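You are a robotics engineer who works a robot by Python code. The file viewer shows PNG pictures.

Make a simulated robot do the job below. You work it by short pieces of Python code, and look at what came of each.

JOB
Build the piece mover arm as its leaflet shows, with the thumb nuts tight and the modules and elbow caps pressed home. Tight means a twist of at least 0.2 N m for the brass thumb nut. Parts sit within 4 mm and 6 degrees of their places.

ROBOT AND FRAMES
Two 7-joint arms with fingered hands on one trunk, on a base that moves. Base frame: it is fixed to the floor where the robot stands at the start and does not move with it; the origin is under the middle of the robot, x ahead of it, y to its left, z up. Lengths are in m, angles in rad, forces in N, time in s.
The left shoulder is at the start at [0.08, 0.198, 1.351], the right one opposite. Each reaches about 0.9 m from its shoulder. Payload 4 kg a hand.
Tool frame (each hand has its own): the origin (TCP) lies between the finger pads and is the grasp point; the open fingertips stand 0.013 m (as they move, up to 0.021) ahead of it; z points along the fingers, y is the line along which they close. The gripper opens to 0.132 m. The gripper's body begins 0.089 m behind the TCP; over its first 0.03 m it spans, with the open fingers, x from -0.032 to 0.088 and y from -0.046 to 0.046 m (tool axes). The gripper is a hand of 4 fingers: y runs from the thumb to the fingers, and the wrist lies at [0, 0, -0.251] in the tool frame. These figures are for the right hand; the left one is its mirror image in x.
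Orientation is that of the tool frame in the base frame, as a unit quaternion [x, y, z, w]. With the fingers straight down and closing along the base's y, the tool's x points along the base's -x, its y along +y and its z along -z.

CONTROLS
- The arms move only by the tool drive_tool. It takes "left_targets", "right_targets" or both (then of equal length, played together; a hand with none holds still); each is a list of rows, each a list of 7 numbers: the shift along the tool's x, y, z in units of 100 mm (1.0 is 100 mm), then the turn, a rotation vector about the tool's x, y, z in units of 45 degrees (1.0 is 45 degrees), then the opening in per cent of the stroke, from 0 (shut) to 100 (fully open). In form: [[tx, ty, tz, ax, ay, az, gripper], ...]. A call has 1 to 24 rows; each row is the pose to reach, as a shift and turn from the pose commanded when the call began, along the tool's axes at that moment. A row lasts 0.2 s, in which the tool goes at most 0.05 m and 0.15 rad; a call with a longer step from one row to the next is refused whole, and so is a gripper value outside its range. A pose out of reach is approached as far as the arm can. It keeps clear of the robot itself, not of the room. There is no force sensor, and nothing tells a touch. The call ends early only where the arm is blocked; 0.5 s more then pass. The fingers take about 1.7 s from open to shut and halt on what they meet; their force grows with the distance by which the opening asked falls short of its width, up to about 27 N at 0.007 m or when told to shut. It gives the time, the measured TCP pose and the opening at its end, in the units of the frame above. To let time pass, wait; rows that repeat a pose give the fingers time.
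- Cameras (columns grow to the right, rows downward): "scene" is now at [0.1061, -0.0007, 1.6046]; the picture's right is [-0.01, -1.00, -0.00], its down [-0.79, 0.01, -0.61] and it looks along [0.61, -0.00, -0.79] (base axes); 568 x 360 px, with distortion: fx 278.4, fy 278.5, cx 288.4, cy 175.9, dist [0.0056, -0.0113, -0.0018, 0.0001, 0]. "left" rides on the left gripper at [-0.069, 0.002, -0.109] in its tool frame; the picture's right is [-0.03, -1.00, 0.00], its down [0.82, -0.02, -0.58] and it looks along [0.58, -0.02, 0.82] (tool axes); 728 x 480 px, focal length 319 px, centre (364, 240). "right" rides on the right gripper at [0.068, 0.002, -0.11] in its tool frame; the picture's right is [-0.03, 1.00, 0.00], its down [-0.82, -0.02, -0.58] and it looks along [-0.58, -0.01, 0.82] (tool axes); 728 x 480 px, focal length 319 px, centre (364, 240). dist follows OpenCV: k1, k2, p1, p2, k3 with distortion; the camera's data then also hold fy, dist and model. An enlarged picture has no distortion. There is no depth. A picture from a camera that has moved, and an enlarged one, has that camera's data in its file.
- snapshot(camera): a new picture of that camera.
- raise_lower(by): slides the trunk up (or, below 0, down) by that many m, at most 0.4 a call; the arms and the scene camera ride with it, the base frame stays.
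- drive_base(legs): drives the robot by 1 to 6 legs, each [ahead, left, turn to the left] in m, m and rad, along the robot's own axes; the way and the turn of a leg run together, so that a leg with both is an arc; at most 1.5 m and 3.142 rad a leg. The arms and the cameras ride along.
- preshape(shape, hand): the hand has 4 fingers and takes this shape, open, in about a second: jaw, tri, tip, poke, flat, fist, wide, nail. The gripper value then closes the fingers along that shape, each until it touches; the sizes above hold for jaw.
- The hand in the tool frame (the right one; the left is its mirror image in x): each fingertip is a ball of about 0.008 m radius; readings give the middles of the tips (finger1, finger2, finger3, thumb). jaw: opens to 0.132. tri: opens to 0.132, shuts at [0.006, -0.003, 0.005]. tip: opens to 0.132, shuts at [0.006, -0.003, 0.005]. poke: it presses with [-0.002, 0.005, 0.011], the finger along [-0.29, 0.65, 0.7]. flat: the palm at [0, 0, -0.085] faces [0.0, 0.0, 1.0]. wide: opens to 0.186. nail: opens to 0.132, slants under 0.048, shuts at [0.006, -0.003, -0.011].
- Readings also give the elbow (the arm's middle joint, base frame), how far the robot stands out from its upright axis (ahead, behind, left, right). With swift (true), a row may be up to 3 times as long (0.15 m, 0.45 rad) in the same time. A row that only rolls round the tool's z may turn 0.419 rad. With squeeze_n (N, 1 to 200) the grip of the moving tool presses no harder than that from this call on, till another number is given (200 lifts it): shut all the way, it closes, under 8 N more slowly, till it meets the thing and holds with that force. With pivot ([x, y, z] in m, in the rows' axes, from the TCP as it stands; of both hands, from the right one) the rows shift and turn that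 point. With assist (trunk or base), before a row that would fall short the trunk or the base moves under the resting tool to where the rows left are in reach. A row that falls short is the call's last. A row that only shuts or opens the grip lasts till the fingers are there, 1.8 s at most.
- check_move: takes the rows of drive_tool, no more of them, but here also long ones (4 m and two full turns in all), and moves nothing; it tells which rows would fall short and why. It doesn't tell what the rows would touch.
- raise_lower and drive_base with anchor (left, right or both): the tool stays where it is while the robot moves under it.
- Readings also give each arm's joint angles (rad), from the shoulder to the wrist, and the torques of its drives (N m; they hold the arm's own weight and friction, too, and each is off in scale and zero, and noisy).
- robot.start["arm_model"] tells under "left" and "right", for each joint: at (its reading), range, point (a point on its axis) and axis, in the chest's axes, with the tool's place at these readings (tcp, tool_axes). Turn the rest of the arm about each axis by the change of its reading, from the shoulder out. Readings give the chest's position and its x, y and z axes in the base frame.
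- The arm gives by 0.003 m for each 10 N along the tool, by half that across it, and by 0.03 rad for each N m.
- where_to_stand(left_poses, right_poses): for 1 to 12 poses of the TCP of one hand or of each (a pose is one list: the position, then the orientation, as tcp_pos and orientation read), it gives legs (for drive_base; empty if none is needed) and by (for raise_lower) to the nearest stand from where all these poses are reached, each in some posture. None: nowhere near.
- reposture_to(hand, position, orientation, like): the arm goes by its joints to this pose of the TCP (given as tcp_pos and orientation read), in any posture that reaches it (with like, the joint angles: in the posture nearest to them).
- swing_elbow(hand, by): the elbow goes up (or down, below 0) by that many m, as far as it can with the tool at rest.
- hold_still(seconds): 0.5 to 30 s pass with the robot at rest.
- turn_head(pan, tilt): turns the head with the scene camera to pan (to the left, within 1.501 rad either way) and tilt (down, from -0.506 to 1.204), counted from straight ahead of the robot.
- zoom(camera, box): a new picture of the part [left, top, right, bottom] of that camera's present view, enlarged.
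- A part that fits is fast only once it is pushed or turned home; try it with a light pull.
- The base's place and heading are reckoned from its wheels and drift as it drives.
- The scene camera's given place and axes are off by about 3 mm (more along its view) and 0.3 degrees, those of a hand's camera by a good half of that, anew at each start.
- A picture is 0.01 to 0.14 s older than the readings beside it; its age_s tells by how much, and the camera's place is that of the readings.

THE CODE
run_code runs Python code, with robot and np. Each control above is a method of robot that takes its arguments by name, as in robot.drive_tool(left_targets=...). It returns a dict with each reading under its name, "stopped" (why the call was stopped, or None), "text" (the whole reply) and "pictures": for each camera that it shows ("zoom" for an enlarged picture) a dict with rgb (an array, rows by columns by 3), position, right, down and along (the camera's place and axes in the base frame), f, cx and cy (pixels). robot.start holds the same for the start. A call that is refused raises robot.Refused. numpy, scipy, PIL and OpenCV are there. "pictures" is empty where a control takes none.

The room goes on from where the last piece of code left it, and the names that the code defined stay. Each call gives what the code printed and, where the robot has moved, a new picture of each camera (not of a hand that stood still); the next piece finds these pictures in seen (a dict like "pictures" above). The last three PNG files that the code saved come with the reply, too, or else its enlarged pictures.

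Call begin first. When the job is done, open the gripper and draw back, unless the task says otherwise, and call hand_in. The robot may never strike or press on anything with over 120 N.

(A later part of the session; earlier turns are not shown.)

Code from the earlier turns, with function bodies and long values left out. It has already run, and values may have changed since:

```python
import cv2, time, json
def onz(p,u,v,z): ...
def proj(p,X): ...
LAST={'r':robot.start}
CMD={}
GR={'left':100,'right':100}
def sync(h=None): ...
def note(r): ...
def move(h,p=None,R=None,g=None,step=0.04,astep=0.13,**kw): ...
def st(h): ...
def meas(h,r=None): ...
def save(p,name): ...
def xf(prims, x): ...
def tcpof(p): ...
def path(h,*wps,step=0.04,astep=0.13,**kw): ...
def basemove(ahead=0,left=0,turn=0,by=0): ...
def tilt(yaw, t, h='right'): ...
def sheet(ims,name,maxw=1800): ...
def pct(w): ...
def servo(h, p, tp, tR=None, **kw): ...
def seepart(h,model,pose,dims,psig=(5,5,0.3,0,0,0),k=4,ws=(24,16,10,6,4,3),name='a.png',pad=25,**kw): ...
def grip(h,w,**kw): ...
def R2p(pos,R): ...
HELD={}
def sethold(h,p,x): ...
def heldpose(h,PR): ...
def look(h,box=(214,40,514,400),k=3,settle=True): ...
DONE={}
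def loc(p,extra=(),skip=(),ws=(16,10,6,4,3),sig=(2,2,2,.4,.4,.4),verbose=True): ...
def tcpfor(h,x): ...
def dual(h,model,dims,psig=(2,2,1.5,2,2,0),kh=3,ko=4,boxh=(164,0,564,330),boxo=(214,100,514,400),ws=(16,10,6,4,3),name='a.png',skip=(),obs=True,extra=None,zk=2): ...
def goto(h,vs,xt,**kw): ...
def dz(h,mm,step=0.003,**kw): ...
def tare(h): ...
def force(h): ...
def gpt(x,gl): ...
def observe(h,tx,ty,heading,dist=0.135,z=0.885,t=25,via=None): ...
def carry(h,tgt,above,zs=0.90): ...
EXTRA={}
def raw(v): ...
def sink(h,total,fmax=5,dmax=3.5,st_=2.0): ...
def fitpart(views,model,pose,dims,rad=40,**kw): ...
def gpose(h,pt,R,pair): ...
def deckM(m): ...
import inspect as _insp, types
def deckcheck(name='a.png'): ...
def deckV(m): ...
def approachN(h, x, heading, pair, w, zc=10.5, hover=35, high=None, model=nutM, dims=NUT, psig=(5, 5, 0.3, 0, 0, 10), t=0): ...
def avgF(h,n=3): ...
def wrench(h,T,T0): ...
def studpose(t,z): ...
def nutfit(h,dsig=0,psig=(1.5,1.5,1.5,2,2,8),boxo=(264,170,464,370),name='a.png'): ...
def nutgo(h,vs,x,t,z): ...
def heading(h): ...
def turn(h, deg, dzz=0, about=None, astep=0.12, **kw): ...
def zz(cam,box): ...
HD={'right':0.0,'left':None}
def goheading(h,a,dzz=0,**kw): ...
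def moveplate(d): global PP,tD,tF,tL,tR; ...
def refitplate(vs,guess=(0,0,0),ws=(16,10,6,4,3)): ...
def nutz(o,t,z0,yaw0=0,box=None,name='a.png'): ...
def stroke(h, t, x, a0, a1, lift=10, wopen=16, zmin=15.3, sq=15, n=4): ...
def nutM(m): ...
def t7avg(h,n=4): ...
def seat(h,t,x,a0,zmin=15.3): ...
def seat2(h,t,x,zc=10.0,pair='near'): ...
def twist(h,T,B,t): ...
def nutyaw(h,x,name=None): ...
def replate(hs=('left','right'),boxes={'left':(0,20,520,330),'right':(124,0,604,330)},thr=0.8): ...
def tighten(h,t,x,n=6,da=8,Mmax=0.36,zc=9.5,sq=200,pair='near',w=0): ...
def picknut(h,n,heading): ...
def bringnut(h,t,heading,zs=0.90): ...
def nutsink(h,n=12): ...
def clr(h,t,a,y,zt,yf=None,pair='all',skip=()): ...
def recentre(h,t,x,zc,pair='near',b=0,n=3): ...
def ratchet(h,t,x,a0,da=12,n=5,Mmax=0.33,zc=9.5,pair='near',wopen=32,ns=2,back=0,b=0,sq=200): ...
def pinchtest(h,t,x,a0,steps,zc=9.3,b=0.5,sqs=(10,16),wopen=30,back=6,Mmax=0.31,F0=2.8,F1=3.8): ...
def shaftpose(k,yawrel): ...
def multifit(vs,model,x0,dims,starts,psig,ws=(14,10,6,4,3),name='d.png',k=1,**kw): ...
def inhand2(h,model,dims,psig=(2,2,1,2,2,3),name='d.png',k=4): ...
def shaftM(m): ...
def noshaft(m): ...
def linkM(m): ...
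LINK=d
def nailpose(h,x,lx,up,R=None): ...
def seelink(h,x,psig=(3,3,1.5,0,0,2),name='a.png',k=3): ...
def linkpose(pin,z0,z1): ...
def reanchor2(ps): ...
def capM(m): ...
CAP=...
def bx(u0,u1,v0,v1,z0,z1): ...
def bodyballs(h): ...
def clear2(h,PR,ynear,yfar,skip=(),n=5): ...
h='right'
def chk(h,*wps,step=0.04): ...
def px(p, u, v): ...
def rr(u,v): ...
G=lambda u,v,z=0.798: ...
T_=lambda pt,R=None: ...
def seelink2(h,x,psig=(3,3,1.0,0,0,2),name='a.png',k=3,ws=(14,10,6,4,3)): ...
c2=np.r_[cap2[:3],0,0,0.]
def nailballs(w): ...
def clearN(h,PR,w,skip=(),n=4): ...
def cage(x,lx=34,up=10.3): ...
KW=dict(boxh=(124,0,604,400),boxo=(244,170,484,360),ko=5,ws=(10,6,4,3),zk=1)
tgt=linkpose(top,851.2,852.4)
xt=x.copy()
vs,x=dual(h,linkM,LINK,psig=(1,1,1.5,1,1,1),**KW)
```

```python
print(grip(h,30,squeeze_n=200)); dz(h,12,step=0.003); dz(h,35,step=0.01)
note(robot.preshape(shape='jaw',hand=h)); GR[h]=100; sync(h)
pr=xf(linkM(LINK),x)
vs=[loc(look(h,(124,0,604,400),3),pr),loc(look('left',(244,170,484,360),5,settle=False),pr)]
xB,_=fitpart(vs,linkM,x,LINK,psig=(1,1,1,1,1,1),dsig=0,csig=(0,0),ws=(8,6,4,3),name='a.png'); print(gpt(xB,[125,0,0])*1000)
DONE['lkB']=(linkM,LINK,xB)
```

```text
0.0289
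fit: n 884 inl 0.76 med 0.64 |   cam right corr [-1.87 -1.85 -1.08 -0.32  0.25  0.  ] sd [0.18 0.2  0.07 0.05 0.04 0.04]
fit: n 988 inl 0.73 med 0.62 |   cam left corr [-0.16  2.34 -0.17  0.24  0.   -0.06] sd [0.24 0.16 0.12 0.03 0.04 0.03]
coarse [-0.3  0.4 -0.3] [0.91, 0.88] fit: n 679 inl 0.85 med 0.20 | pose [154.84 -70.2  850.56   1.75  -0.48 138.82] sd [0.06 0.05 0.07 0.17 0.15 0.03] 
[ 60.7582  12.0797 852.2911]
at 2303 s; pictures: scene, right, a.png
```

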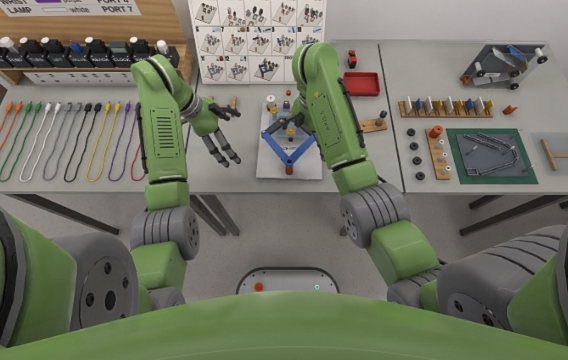

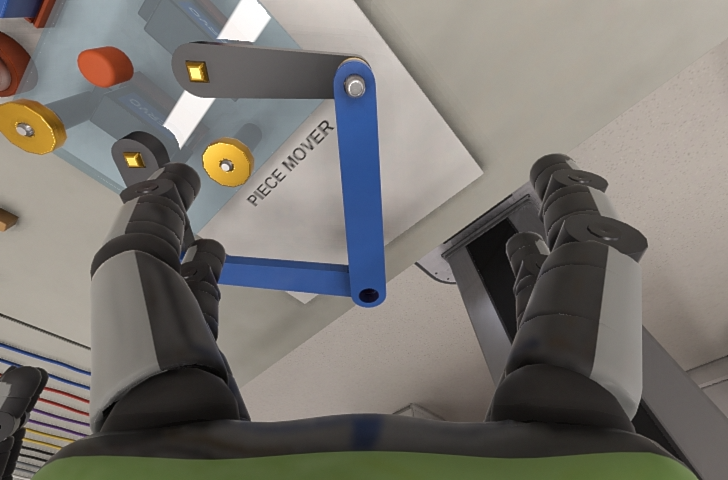

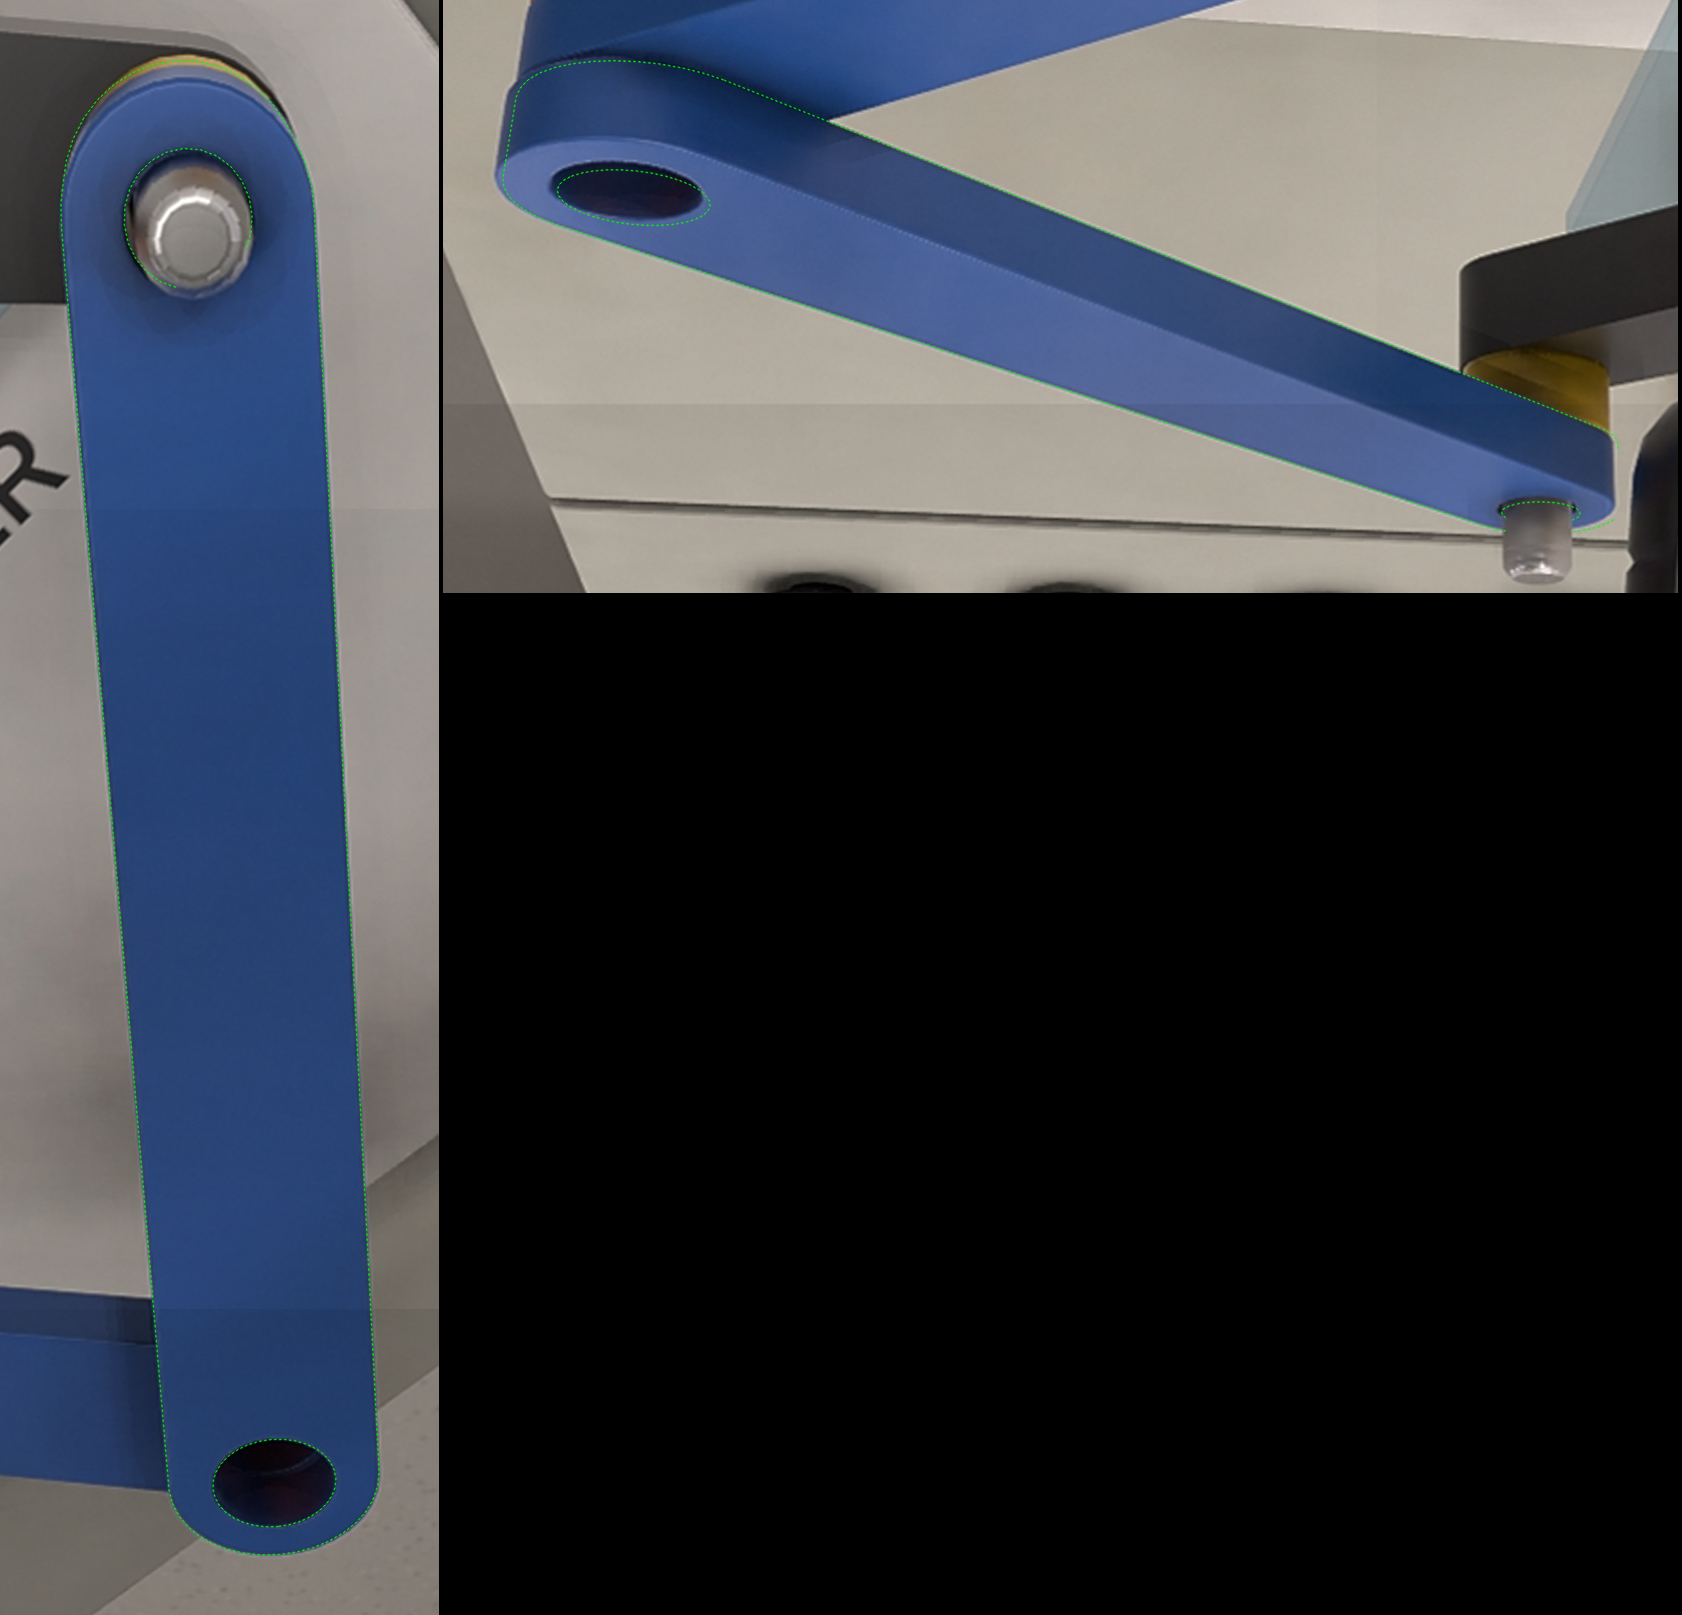

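```python
lp=linkpose(xB[:3],xB[2]+0.3,852.3); xB=np.r_[xB[:2],lp[2:5],xB[5]]; DONE['lkB']=(linkM,LINK,xB)
h='right'
path(h,([0.14,-0.10,0.93],tilt(70,5,h),None),([0.15,-0.21,0.93],tilt(0,20,h),pct(30)),step=0.035); HD['right']=0
move('left',[0.06,0.25,0.935],tilt(-80,0,'left'),step=0.03)
basemove(ahead=0.275)
qs=reanchor2([look('left',(164,100,664,420),2)]); sync(); st('right')
```

```text
base in T [-0.1164  0.006   0.    ] 0.7654642397818883 chest z 1.3186
fit: n 489 inl 0.93 med 0.40 |   cam left corr [-0.65  0.3   0.35  0.08 -0.07  0.25] sd [0.78 0.62 0.64 0.11 0.13 0.1 ]
shift [[-0.7083 -0.4428 -0.2092]] [[ 0.0958 -0.0645 -0.2443]]
right t 2312.9 pos [ 0.4249 -0.21    0.9306] err mm [0. 0. 0.] rot err deg [0. 0. 0.] w 0.0302 q [0.073, -0.049, 0.534, 1.71, 2.299, 2.335, 0.653]
at 2313 s; pictures: scene, right, left, 7278_zoom.png, 7279_zoom.png, 7280_zoom.png
```

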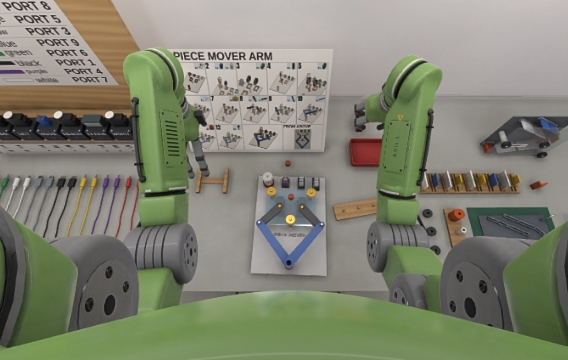

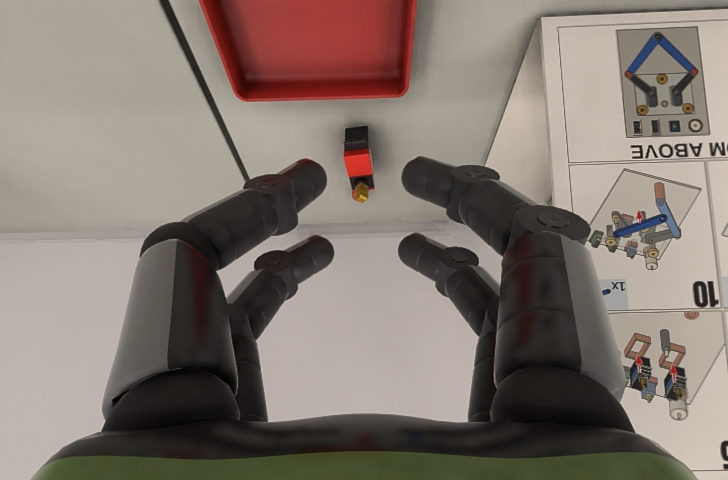

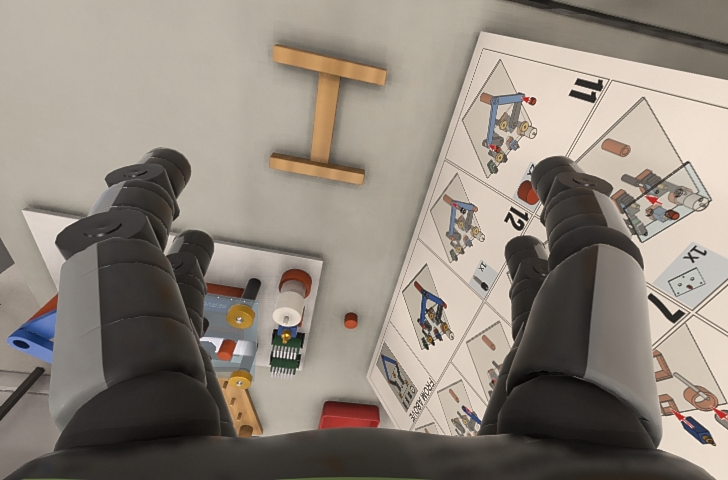

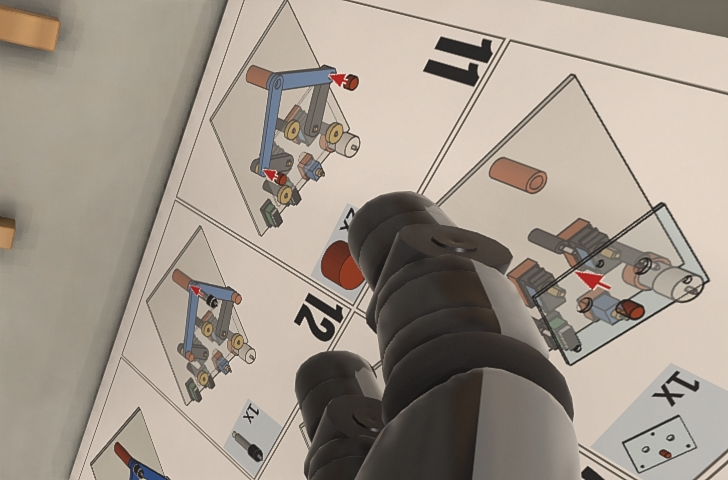

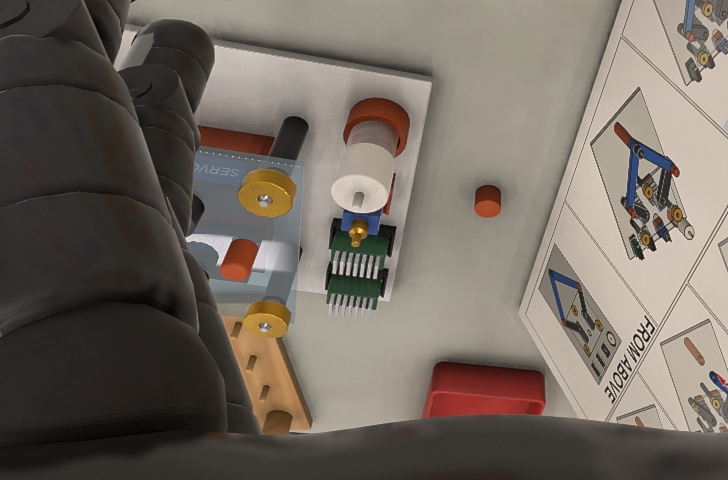

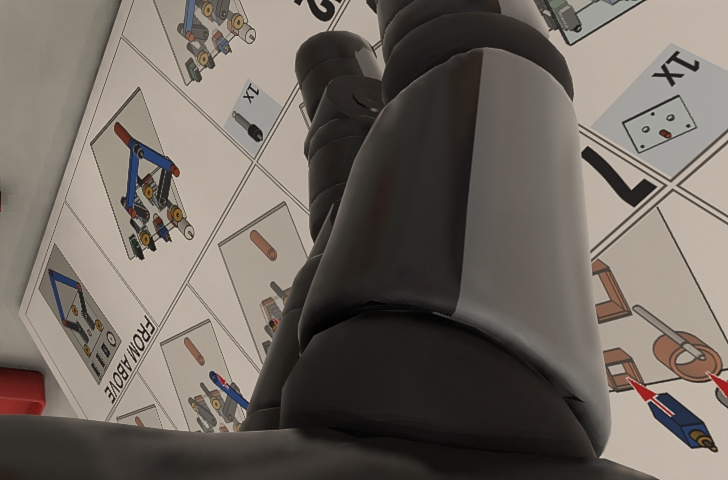

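```python
Rg=tilt(8,21,h); Gc=lambda x,up: gpose(h,x[:3]/1000+[0,0,up/1000],Rg,'near')
print(clear2(h,(Gc(c2,10),Rg),22,22,skip=('cap2',),n=4), chk(h,(Gc(c2,110),Rg,None),(Gc(c2,9),None,None),step=0.02))
move(h,Gc(c2+[-22,0,0,0,0,0],95),Rg,step=0.025)
q=look(h,(164,40,564,330),3); save(q,'b.png'); st(h)
```

```text
{'f:table': -0.6, 'f:wall': 7.4, 'f:burnt': 17.8, 'b:burnt': 27.8} every row is in reach
right t 2315.2 pos [ 0.5532 -0.2151  0.8872] err mm [ 0.234   0.2272 -0.2239] rot err deg [-0.0421  0.2431 -0.0061] w 0.0303 q [0.091, 0.403, 0.265, 1.25, 2.611, 1.897, 0.752]
at 2315 s; pictures: scene, right, b.png
```

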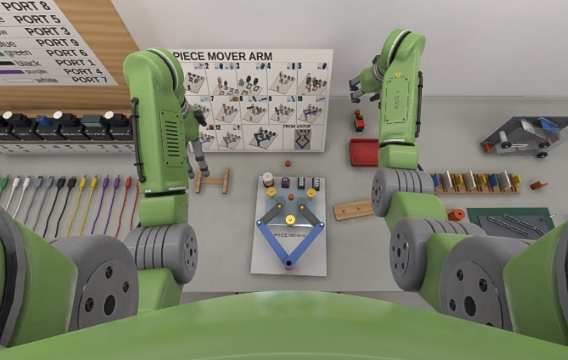

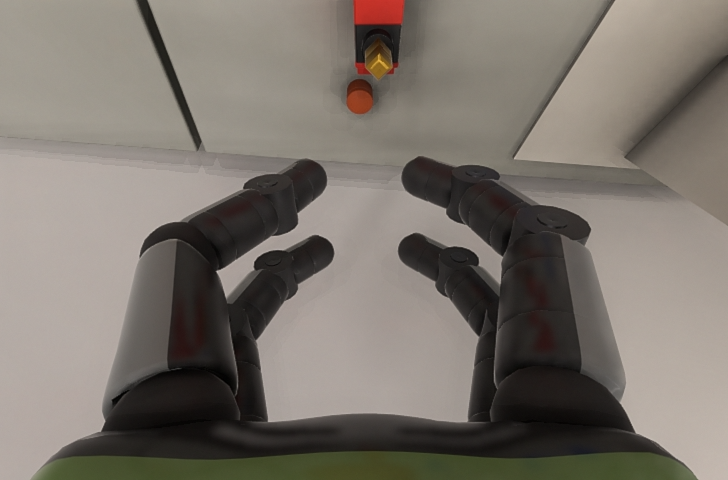

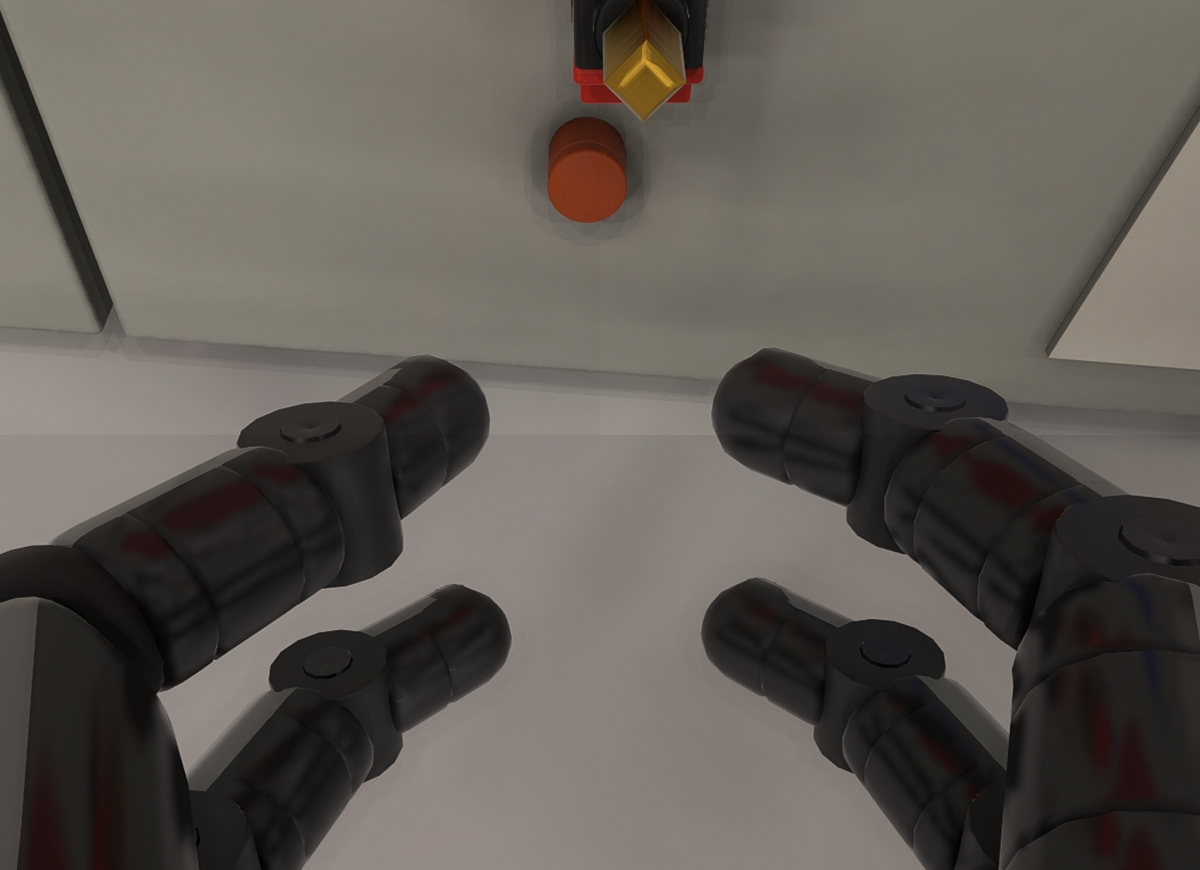

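```python
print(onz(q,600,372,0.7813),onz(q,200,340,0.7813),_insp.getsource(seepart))
p,x1=seepart(h,capM,c2,CAP,psig=(5,5,0.3,0,0,0),name='a.png'); print(x1, clear2(h,(Gc(x1,10),Rg),21,21,skip=('cap2',),n=4))
```

```text
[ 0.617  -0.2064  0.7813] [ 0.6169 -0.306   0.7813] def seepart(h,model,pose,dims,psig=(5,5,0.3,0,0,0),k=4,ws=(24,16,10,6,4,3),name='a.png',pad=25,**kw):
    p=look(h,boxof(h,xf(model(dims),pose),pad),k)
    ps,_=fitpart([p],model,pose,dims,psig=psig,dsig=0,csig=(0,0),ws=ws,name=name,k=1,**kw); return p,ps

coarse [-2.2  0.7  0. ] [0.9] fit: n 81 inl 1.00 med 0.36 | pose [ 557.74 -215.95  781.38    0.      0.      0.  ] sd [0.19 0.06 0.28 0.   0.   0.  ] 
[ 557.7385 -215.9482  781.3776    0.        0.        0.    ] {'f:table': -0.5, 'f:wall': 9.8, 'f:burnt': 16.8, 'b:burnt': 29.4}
at 2316 s; pictures: scene, a.png
```

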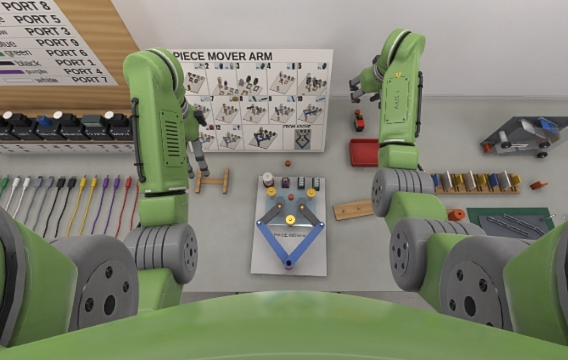

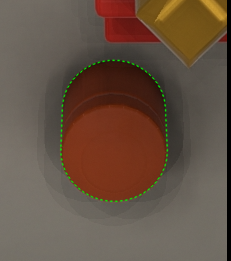

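```python
grip(h,26); servo(h,p,Gc(x1,75),Rg,step=0.012); dz(h,-40,step=0.01); note(robot.hold_still(seconds=0.6))
p,x2=seepart(h,capM,x1,CAP,psig=(3,3,0.3,0,0,0),name='a.png',ws=(14,10,6,4,3))
servo(h,p,Gc(x2,14),Rg,step=0.006); note(robot.hold_still(seconds=0.6))
p,x3=seepart(h,capM,x2,CAP,psig=(2,2,1.0,0,0,0),name='b.png',ws=(14,10,6,4,3),pad=60); print(((Gc(x3,14)-tcpof(p)[0])*1000).round(2)); print(np.array(LAST['r']['right_fingertips'])*1000)
```

```text
coarse [0.7 0.2 0. ] [0.77] fit: n 108 inl 0.83 med 0.28 | pose [ 558.35 -215.82  781.39    0.      0.      0.  ] sd [0.2  0.05 0.24 0.   0.   0.  ] 
coarse [-1.1 -0.3  0. ] [0.56] fit: n 116 inl 0.66 med 0.42 | pose [ 557.69 -216.06  780.81    0.      0.      0.  ] sd [0.33 0.05 0.33 0.   0.   0.  ] 
[-0.09 -0.16  0.05]
[[ 18.2  21.1   5. ]
 [-17.7  20.9   5.5]
 [-18.2 -20.6   4.8]
 [ 19.2 -20.8   4.6]]
at 2324 s; pictures: scene, right, a.png, b.png
```

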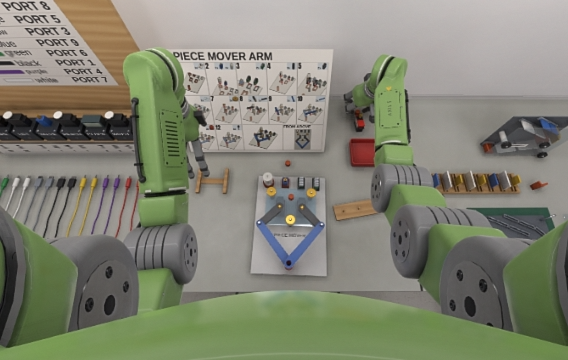

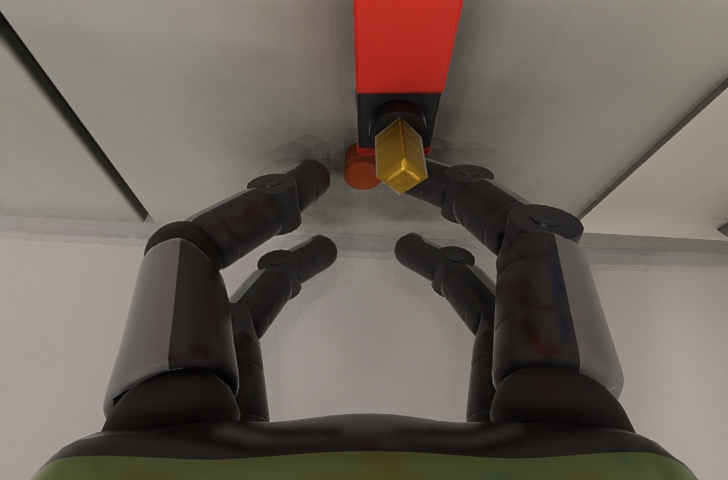

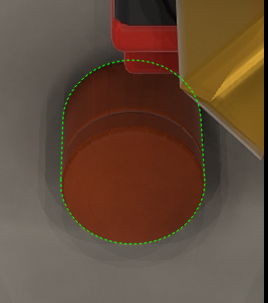

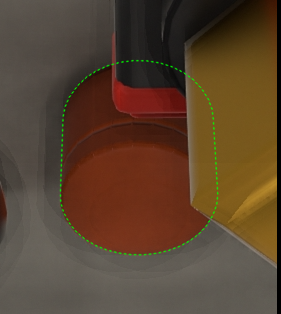

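```python
def touch(h,n=9,f=2.2,first=0,minn=2):
    note(robot.hold_still(seconds=0.5)); tare(h)
    if first: dz(h,-first)
    for i in range(n):
        dz(h,-1.0,tol=0.02); note(robot.hold_still(seconds=0.5)); F=force(h); e=(meas(h)[0]-CMD[h][0])*1000; print(i,F.round(1),e.round(1),round(meas(h)[0][2]*1000,1))
        if F[2]>f and i>=minn and e[2]>0.8: return e[2]
    return e[2]
lag=touch(h,n=7,first=2)
```

```text
0 [ 0.2  0.2 -0. ] [ 0.6 -1.  -0. ] 803.2
1 [-0.1 -0.2 -0.4] [0.1 0.  0.7] 802.9
2 [ 0.2 -0.6  2. ] [ 1.3  0.5 -0.1] 801.1
3 [-1.  -0.4  3.9] [1.4 0.3 0.8] 801.0
4 [-1.6 -0.8  5.6] [ 1.6 -0.   1.6] 800.8
at 2330 s; pictures: scene, right
```

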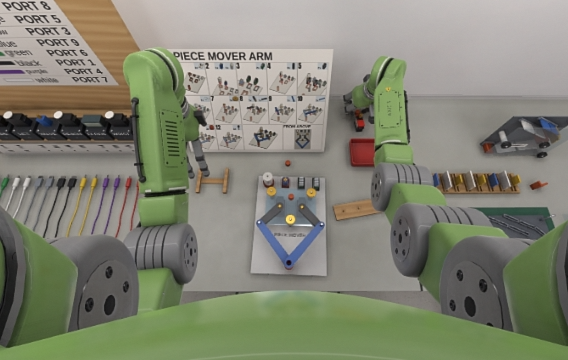

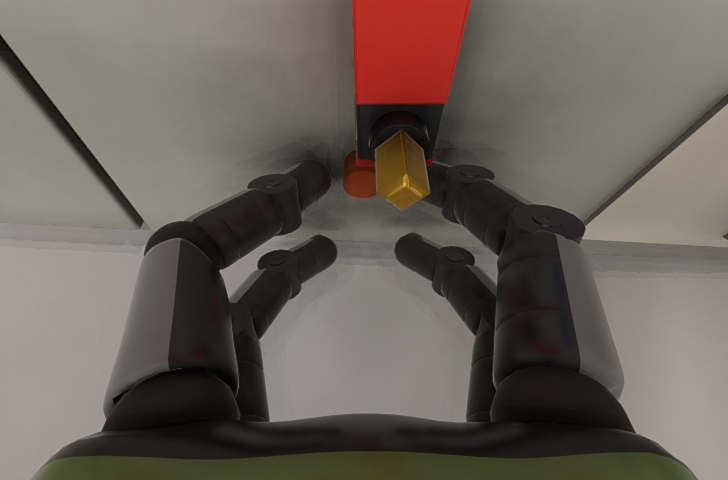

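```python
dz(h,2.6); note(robot.hold_still(seconds=0.6)); st(h)
p,x4=seepart(h,capM,x3,CAP,psig=(2,2,0.2,0,0,0),name='b.png',ws=(10,6,4,3),pad=60); d=(Gc(x4,9.3)-tcpof(p)[0])*1000; print(d.round(2), (Gc(x2,9.3)-tcpof(p)[0])*1000)
```

```text
right t 2331.3 pos [ 0.5729 -0.2143  0.8017] err mm [ 0.4867  0.2789 -0.1423] rot err deg [-0.1534  0.0293 -0.0166] w 0.0263 q [0.087, 0.524, 0.087, 1.023, 2.784, 1.513, 0.901]
coarse [-0.2 -0.3  0. ] [0.51] fit: n 118 inl 0.61 med 0.34 | pose [ 557.41 -216.46  780.81    0.      0.      0.  ] sd [0.19 0.05 0.18 0.   0.   0.  ] 
[-0.23 -0.82 -0.19] [ 0.7063 -0.1817  0.3948]
at 2332 s; pictures: scene, b.png
```

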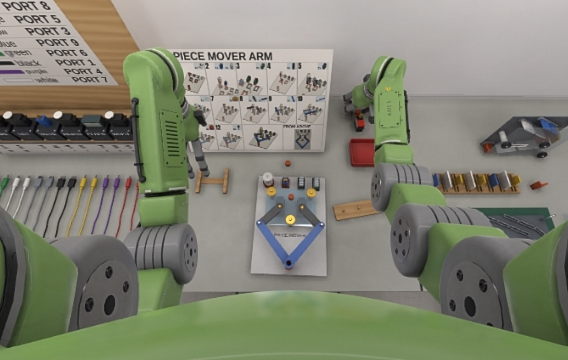

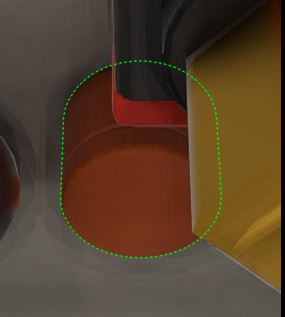

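```python
print(grip(h,0,squeeze_n=6)); note(robot.hold_still(seconds=1.0)); print(np.array(LAST['r']['right_fingertips'])*1000)
dz(h,4,step=0.002); note(robot.hold_still(seconds=0.6))
a=look(h,(304,120,424,230),5); note(robot.hold_still(seconds=4)); b=look(h,(304,120,424,230),5); sheet([a['rgb'],b['rgb']],'b.png'); print(np.array(LAST['r']['right_fingertips'])*1000)
```

```text
0.0057
[[ 17.6  15.4   4.4]
 [-18.2   5.9   5.5]
 [-18.1  -5.8   4.7]
 [ 18.1 -11.9   5.4]]
[[ 18.8  15.    6. ]
 [-18.2   5.9   5.5]
 [-18.1  -5.8   4.7]
 [ 18.1 -11.9   5.4]]
at 2342 s; pictures: scene, right, b.png
```

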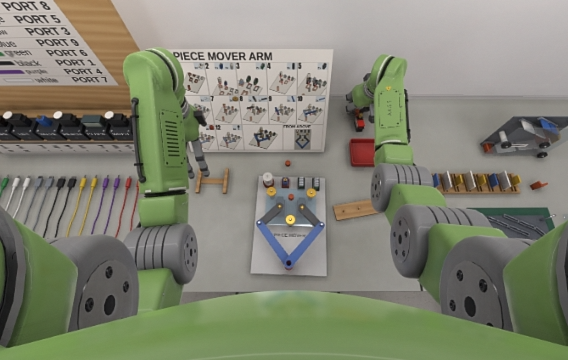

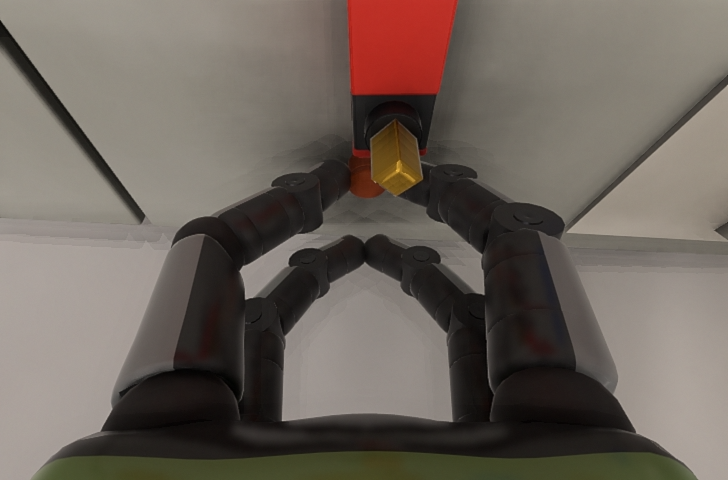

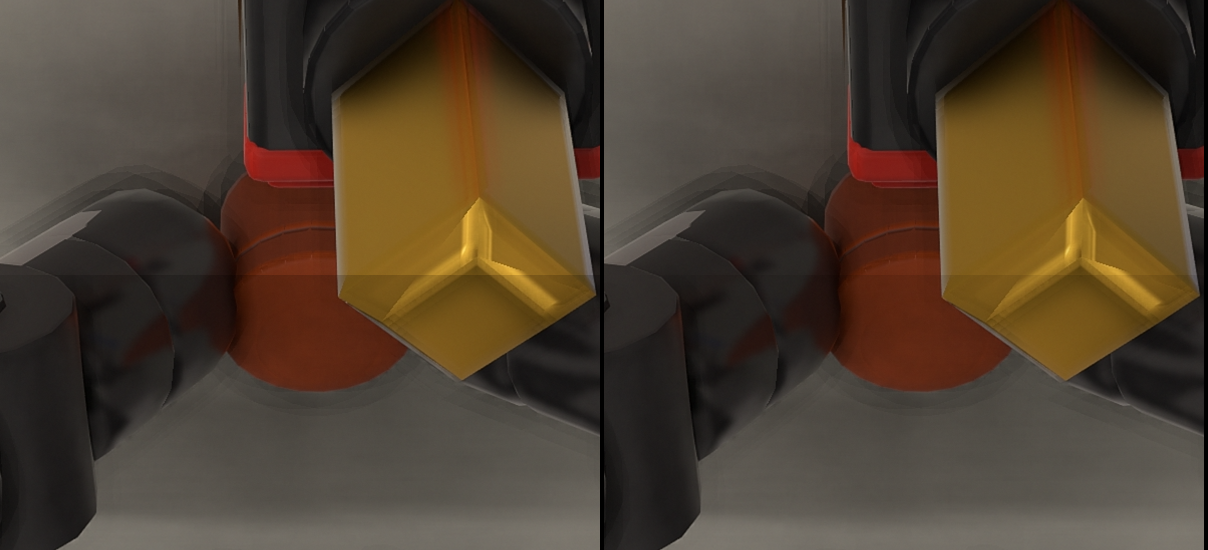

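```python
sethold(h,b,x4+[0,1.5,4,0,0,0]); EXTRA.pop('cap2')
dz(h,35,step=0.006); note(robot.hold_still(seconds=0.6))
p,y=seepart(h,capM,heldpose(h,CMD[h]),CAP,psig=(1.5,1.5,1.5,5,5,0),name='a.png',ws=(14,10,6,4,3),pad=50,k=5); sethold(h,p,y)
dz(h,55,step=0.012); move(h,[0.43,-0.21,0.915],step=0.025)
p,y=seepart(h,capM,heldpose(h,CMD[h]),CAP,psig=(1.5,1.5,1.5,5,5,0),name='b.png',ws=(14,10,6,4,3),pad=50,k=5); sethold(h,p,y)
```

```text
in hand mm [21.3658  1.1054 13.9181] axis [-0.3578  0.0004 -0.9338]
coarse [0.6 1.6 0. ] [0.71] fit: n 91 inl 0.98 med 0.19 | pose [ 558.44 -213.81  819.64   -0.09    1.38   -0.01] sd [0.28 0.11 0.21 1.21 1.32 0.  ] 
in hand mm [21.2027  2.0767 14.0838] axis [-0.3805 -0.0006 -0.9248]
coarse [-0.3 -0.5  0. ] [0.81] fit: n 96 inl 0.91 med 0.20 | pose [ 414.94 -210.43  893.96    0.35    2.53    0.03] sd [0.29 0.12 0.22 1.39 1.29 0.  ] 
in hand mm [21.264   1.7768 13.7727] axis [-0.3982 -0.012  -0.9172]
at 2348 s; pictures: scene, right, a.png, b.png
```

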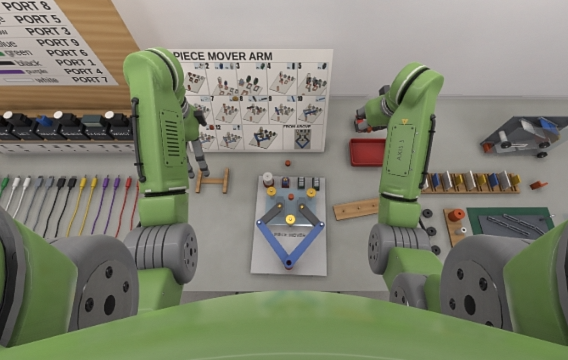

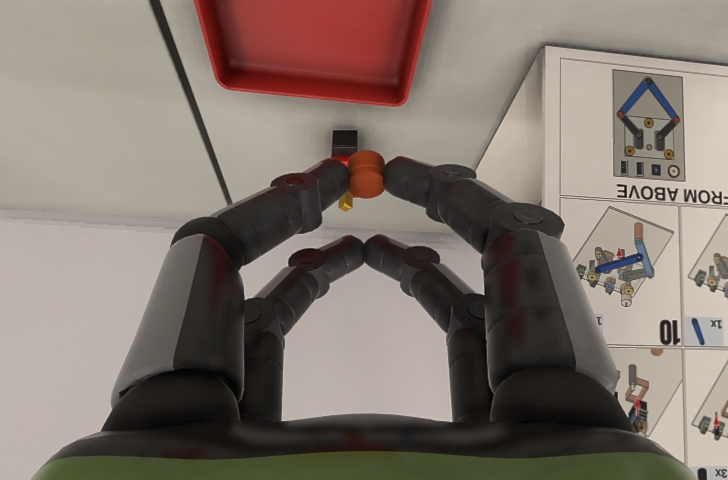

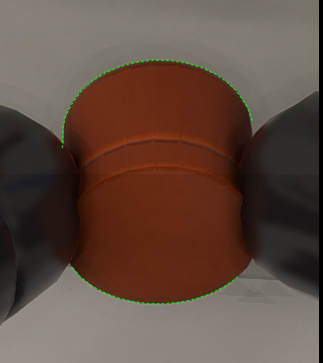

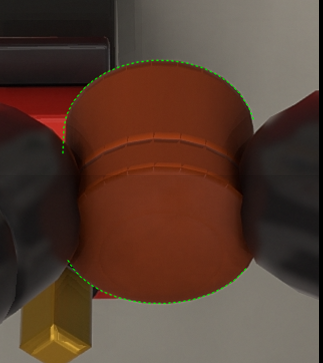

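```python
basemove(ahead=-0.245)
observe('left',0.135,-0.05,-88,dist=0.21,z=0.885,t=28)
qs=reanchor2([look('left',(124,60,604,420),2)]); sync()
Rg=tilt(-41,21,h)
pinTop=np.array([154.8,-70.6,866.2])
# cap pose (bottom centre) for the hand's heading
def captgt(h,pin,z,Rg):
    return np.r_[pin[:2],z,0,0,R2p(np.zeros(3),Rg*HELD[h][1])[5]]
tgt=captgt(h,pinTop,866.2,Rg); print(tgt, tcpfor(h,tgt), clear2(h,tcpfor(h,tgt-[0,0,7,0,0,0]),14,6,n=5))
carry(h,tgt,12,zs=0.915); HD['right']=-41
KC=dict(boxh=(164,0,564,330),boxo=(264,170,464,340),ko=5,kh=4,ws=(10,6,4,3),zk=1)
vs,x=dual(h,capM,CAP,psig=(1.5,1.5,1.5,3,3,0),**KC); print((x-tgt).round(2))
```

```text
base in T [-0.3661  0.0096  0.    ] 0.5211675511348837 chest z 1.3194
fit: n 761 inl 0.81 med 0.49 |   cam left corr [ 6.21  2.13  0.7   0.18 -0.07  0.03] sd [0.45 0.34 0.21 0.07 0.08 0.05]
shift [[ 6.1344 -1.0432  1.1885]] [[ 0.1767  0.0129 -0.0773]]
[154.8    -70.6    866.2      0.       0.     -48.9758] (array([ 0.1644, -0.081 ,  0.8873]), Rotation.from_matrix(array([[-0.6953,  0.6562,  0.2933],
                            [ 0.5984,  0.7545, -0.2697],
                            [-0.3982, -0.012 , -0.9172]]))) {'f:crR': 1.3, 'f:lkB': 1.8, 'f:deckplate': 27.6, 'f:nF': 38.3, 'f:svRp': 48.2}
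fit: n 1093 inl 0.70 med 0.47 |   cam right corr [-0.53  0.97 -0.08  0.3  -0.15 -0.2 ] sd [0.06 0.12 0.1  0.03 0.02 0.02]
fit: n 1048 inl 0.65 med 0.68 |   cam left corr [-1.38  1.77 -0.49  0.22  0.16 -0.01] sd [0.22 0.15 0.16 0.03 0.04 0.03]
coarse [ 1.1 -1.  -1. ] [0.87, 0.86] fit: n 102 inl 0.89 med 0.41 | pose [153.99 -73.   877.51  -2.25  -0.73 -48.69] sd [0.18 0.16 0.16 1.34 1.35 0.  ] 
in hand mm [20.1725  1.6224 15.1903] axis [-0.3588  0.0012 -0.9334]
[-0.81 -2.4  11.31 -2.25 -0.73  0.29]
at 2359 s; pictures: scene, right, left, a.png
```

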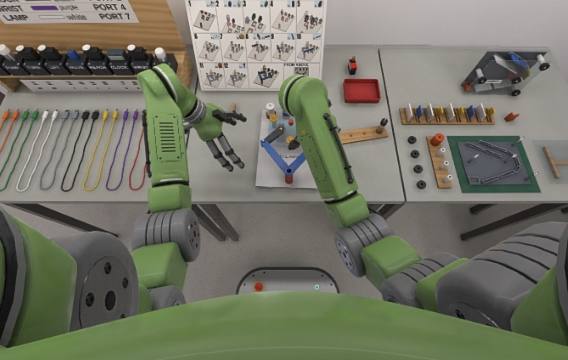

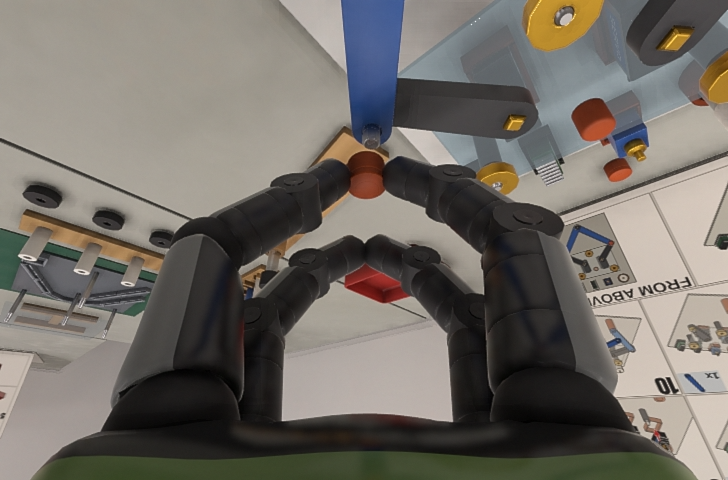

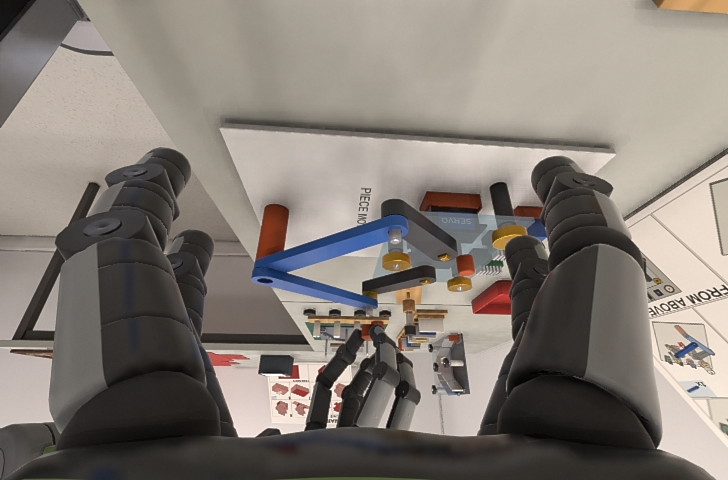

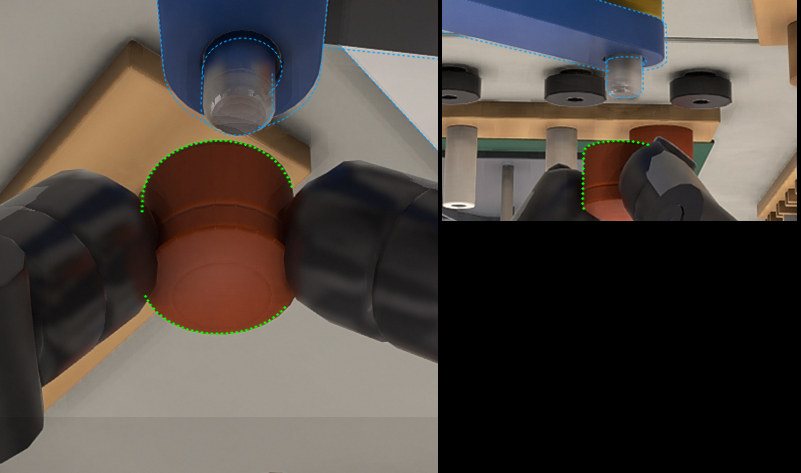

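```python
HELD[h]=(np.array([20.9,1.7,14.2])/1000,HELD[h][1])
tgt=captgt(h,pinTop,866.2,Rg); goto(h,vs,tgt+[0,0,7,0,0,0],step=0.003)
vs,x=dual(h,capM,CAP,psig=(1.5,1.5,1.5,2,2,0),**KC); print((x-tgt).round(2))
def crop(v,pt,r=130,k=2):
    uv=proj(v,np.array(pt)[None]/1000)[0].astype(int); im=v['rgb'][max(0,uv[1]-r):uv[1]+r,max(0,uv[0]-r):uv[0]+r]; return cv2.resize(im,None,fx=k,fy=k,interpolation=cv2.INTER_CUBIC)
sheet([crop(vs[0],pinTop+[0,0,4],170,2),crop(vs[1],pinTop+[0,0,4],113,3)],'b.png')
```

```text
fit: n 1127 inl 0.69 med 0.45 |   cam right corr [-0.57  1.15 -0.63  0.33 -0.12 -0.17] sd [0.06 0.11 0.1  0.03 0.02 0.02]
fit: n 1047 inl 0.65 med 0.71 |   cam left corr [-1.49  1.73 -0.49  0.21  0.18 -0.  ] sd [0.23 0.15 0.16 0.03 0.04 0.03]
coarse [ 0.8 -0.7 -0.7] [0.84, 0.68] fit: n 110 inl 0.91 med 0.41 | pose [155.4  -71.04 873.12  -0.83  -0.4  -48.96] sd [0.15 0.12 0.13 1.17 1.14 0.  ] 
in hand mm [20.1752  1.7123 15.0439] axis [-0.3449  0.0111 -0.9386]
[ 0.6  -0.44  6.92 -0.83 -0.4   0.02]
at 2360 s; pictures: scene, right, a.png, b.png
```

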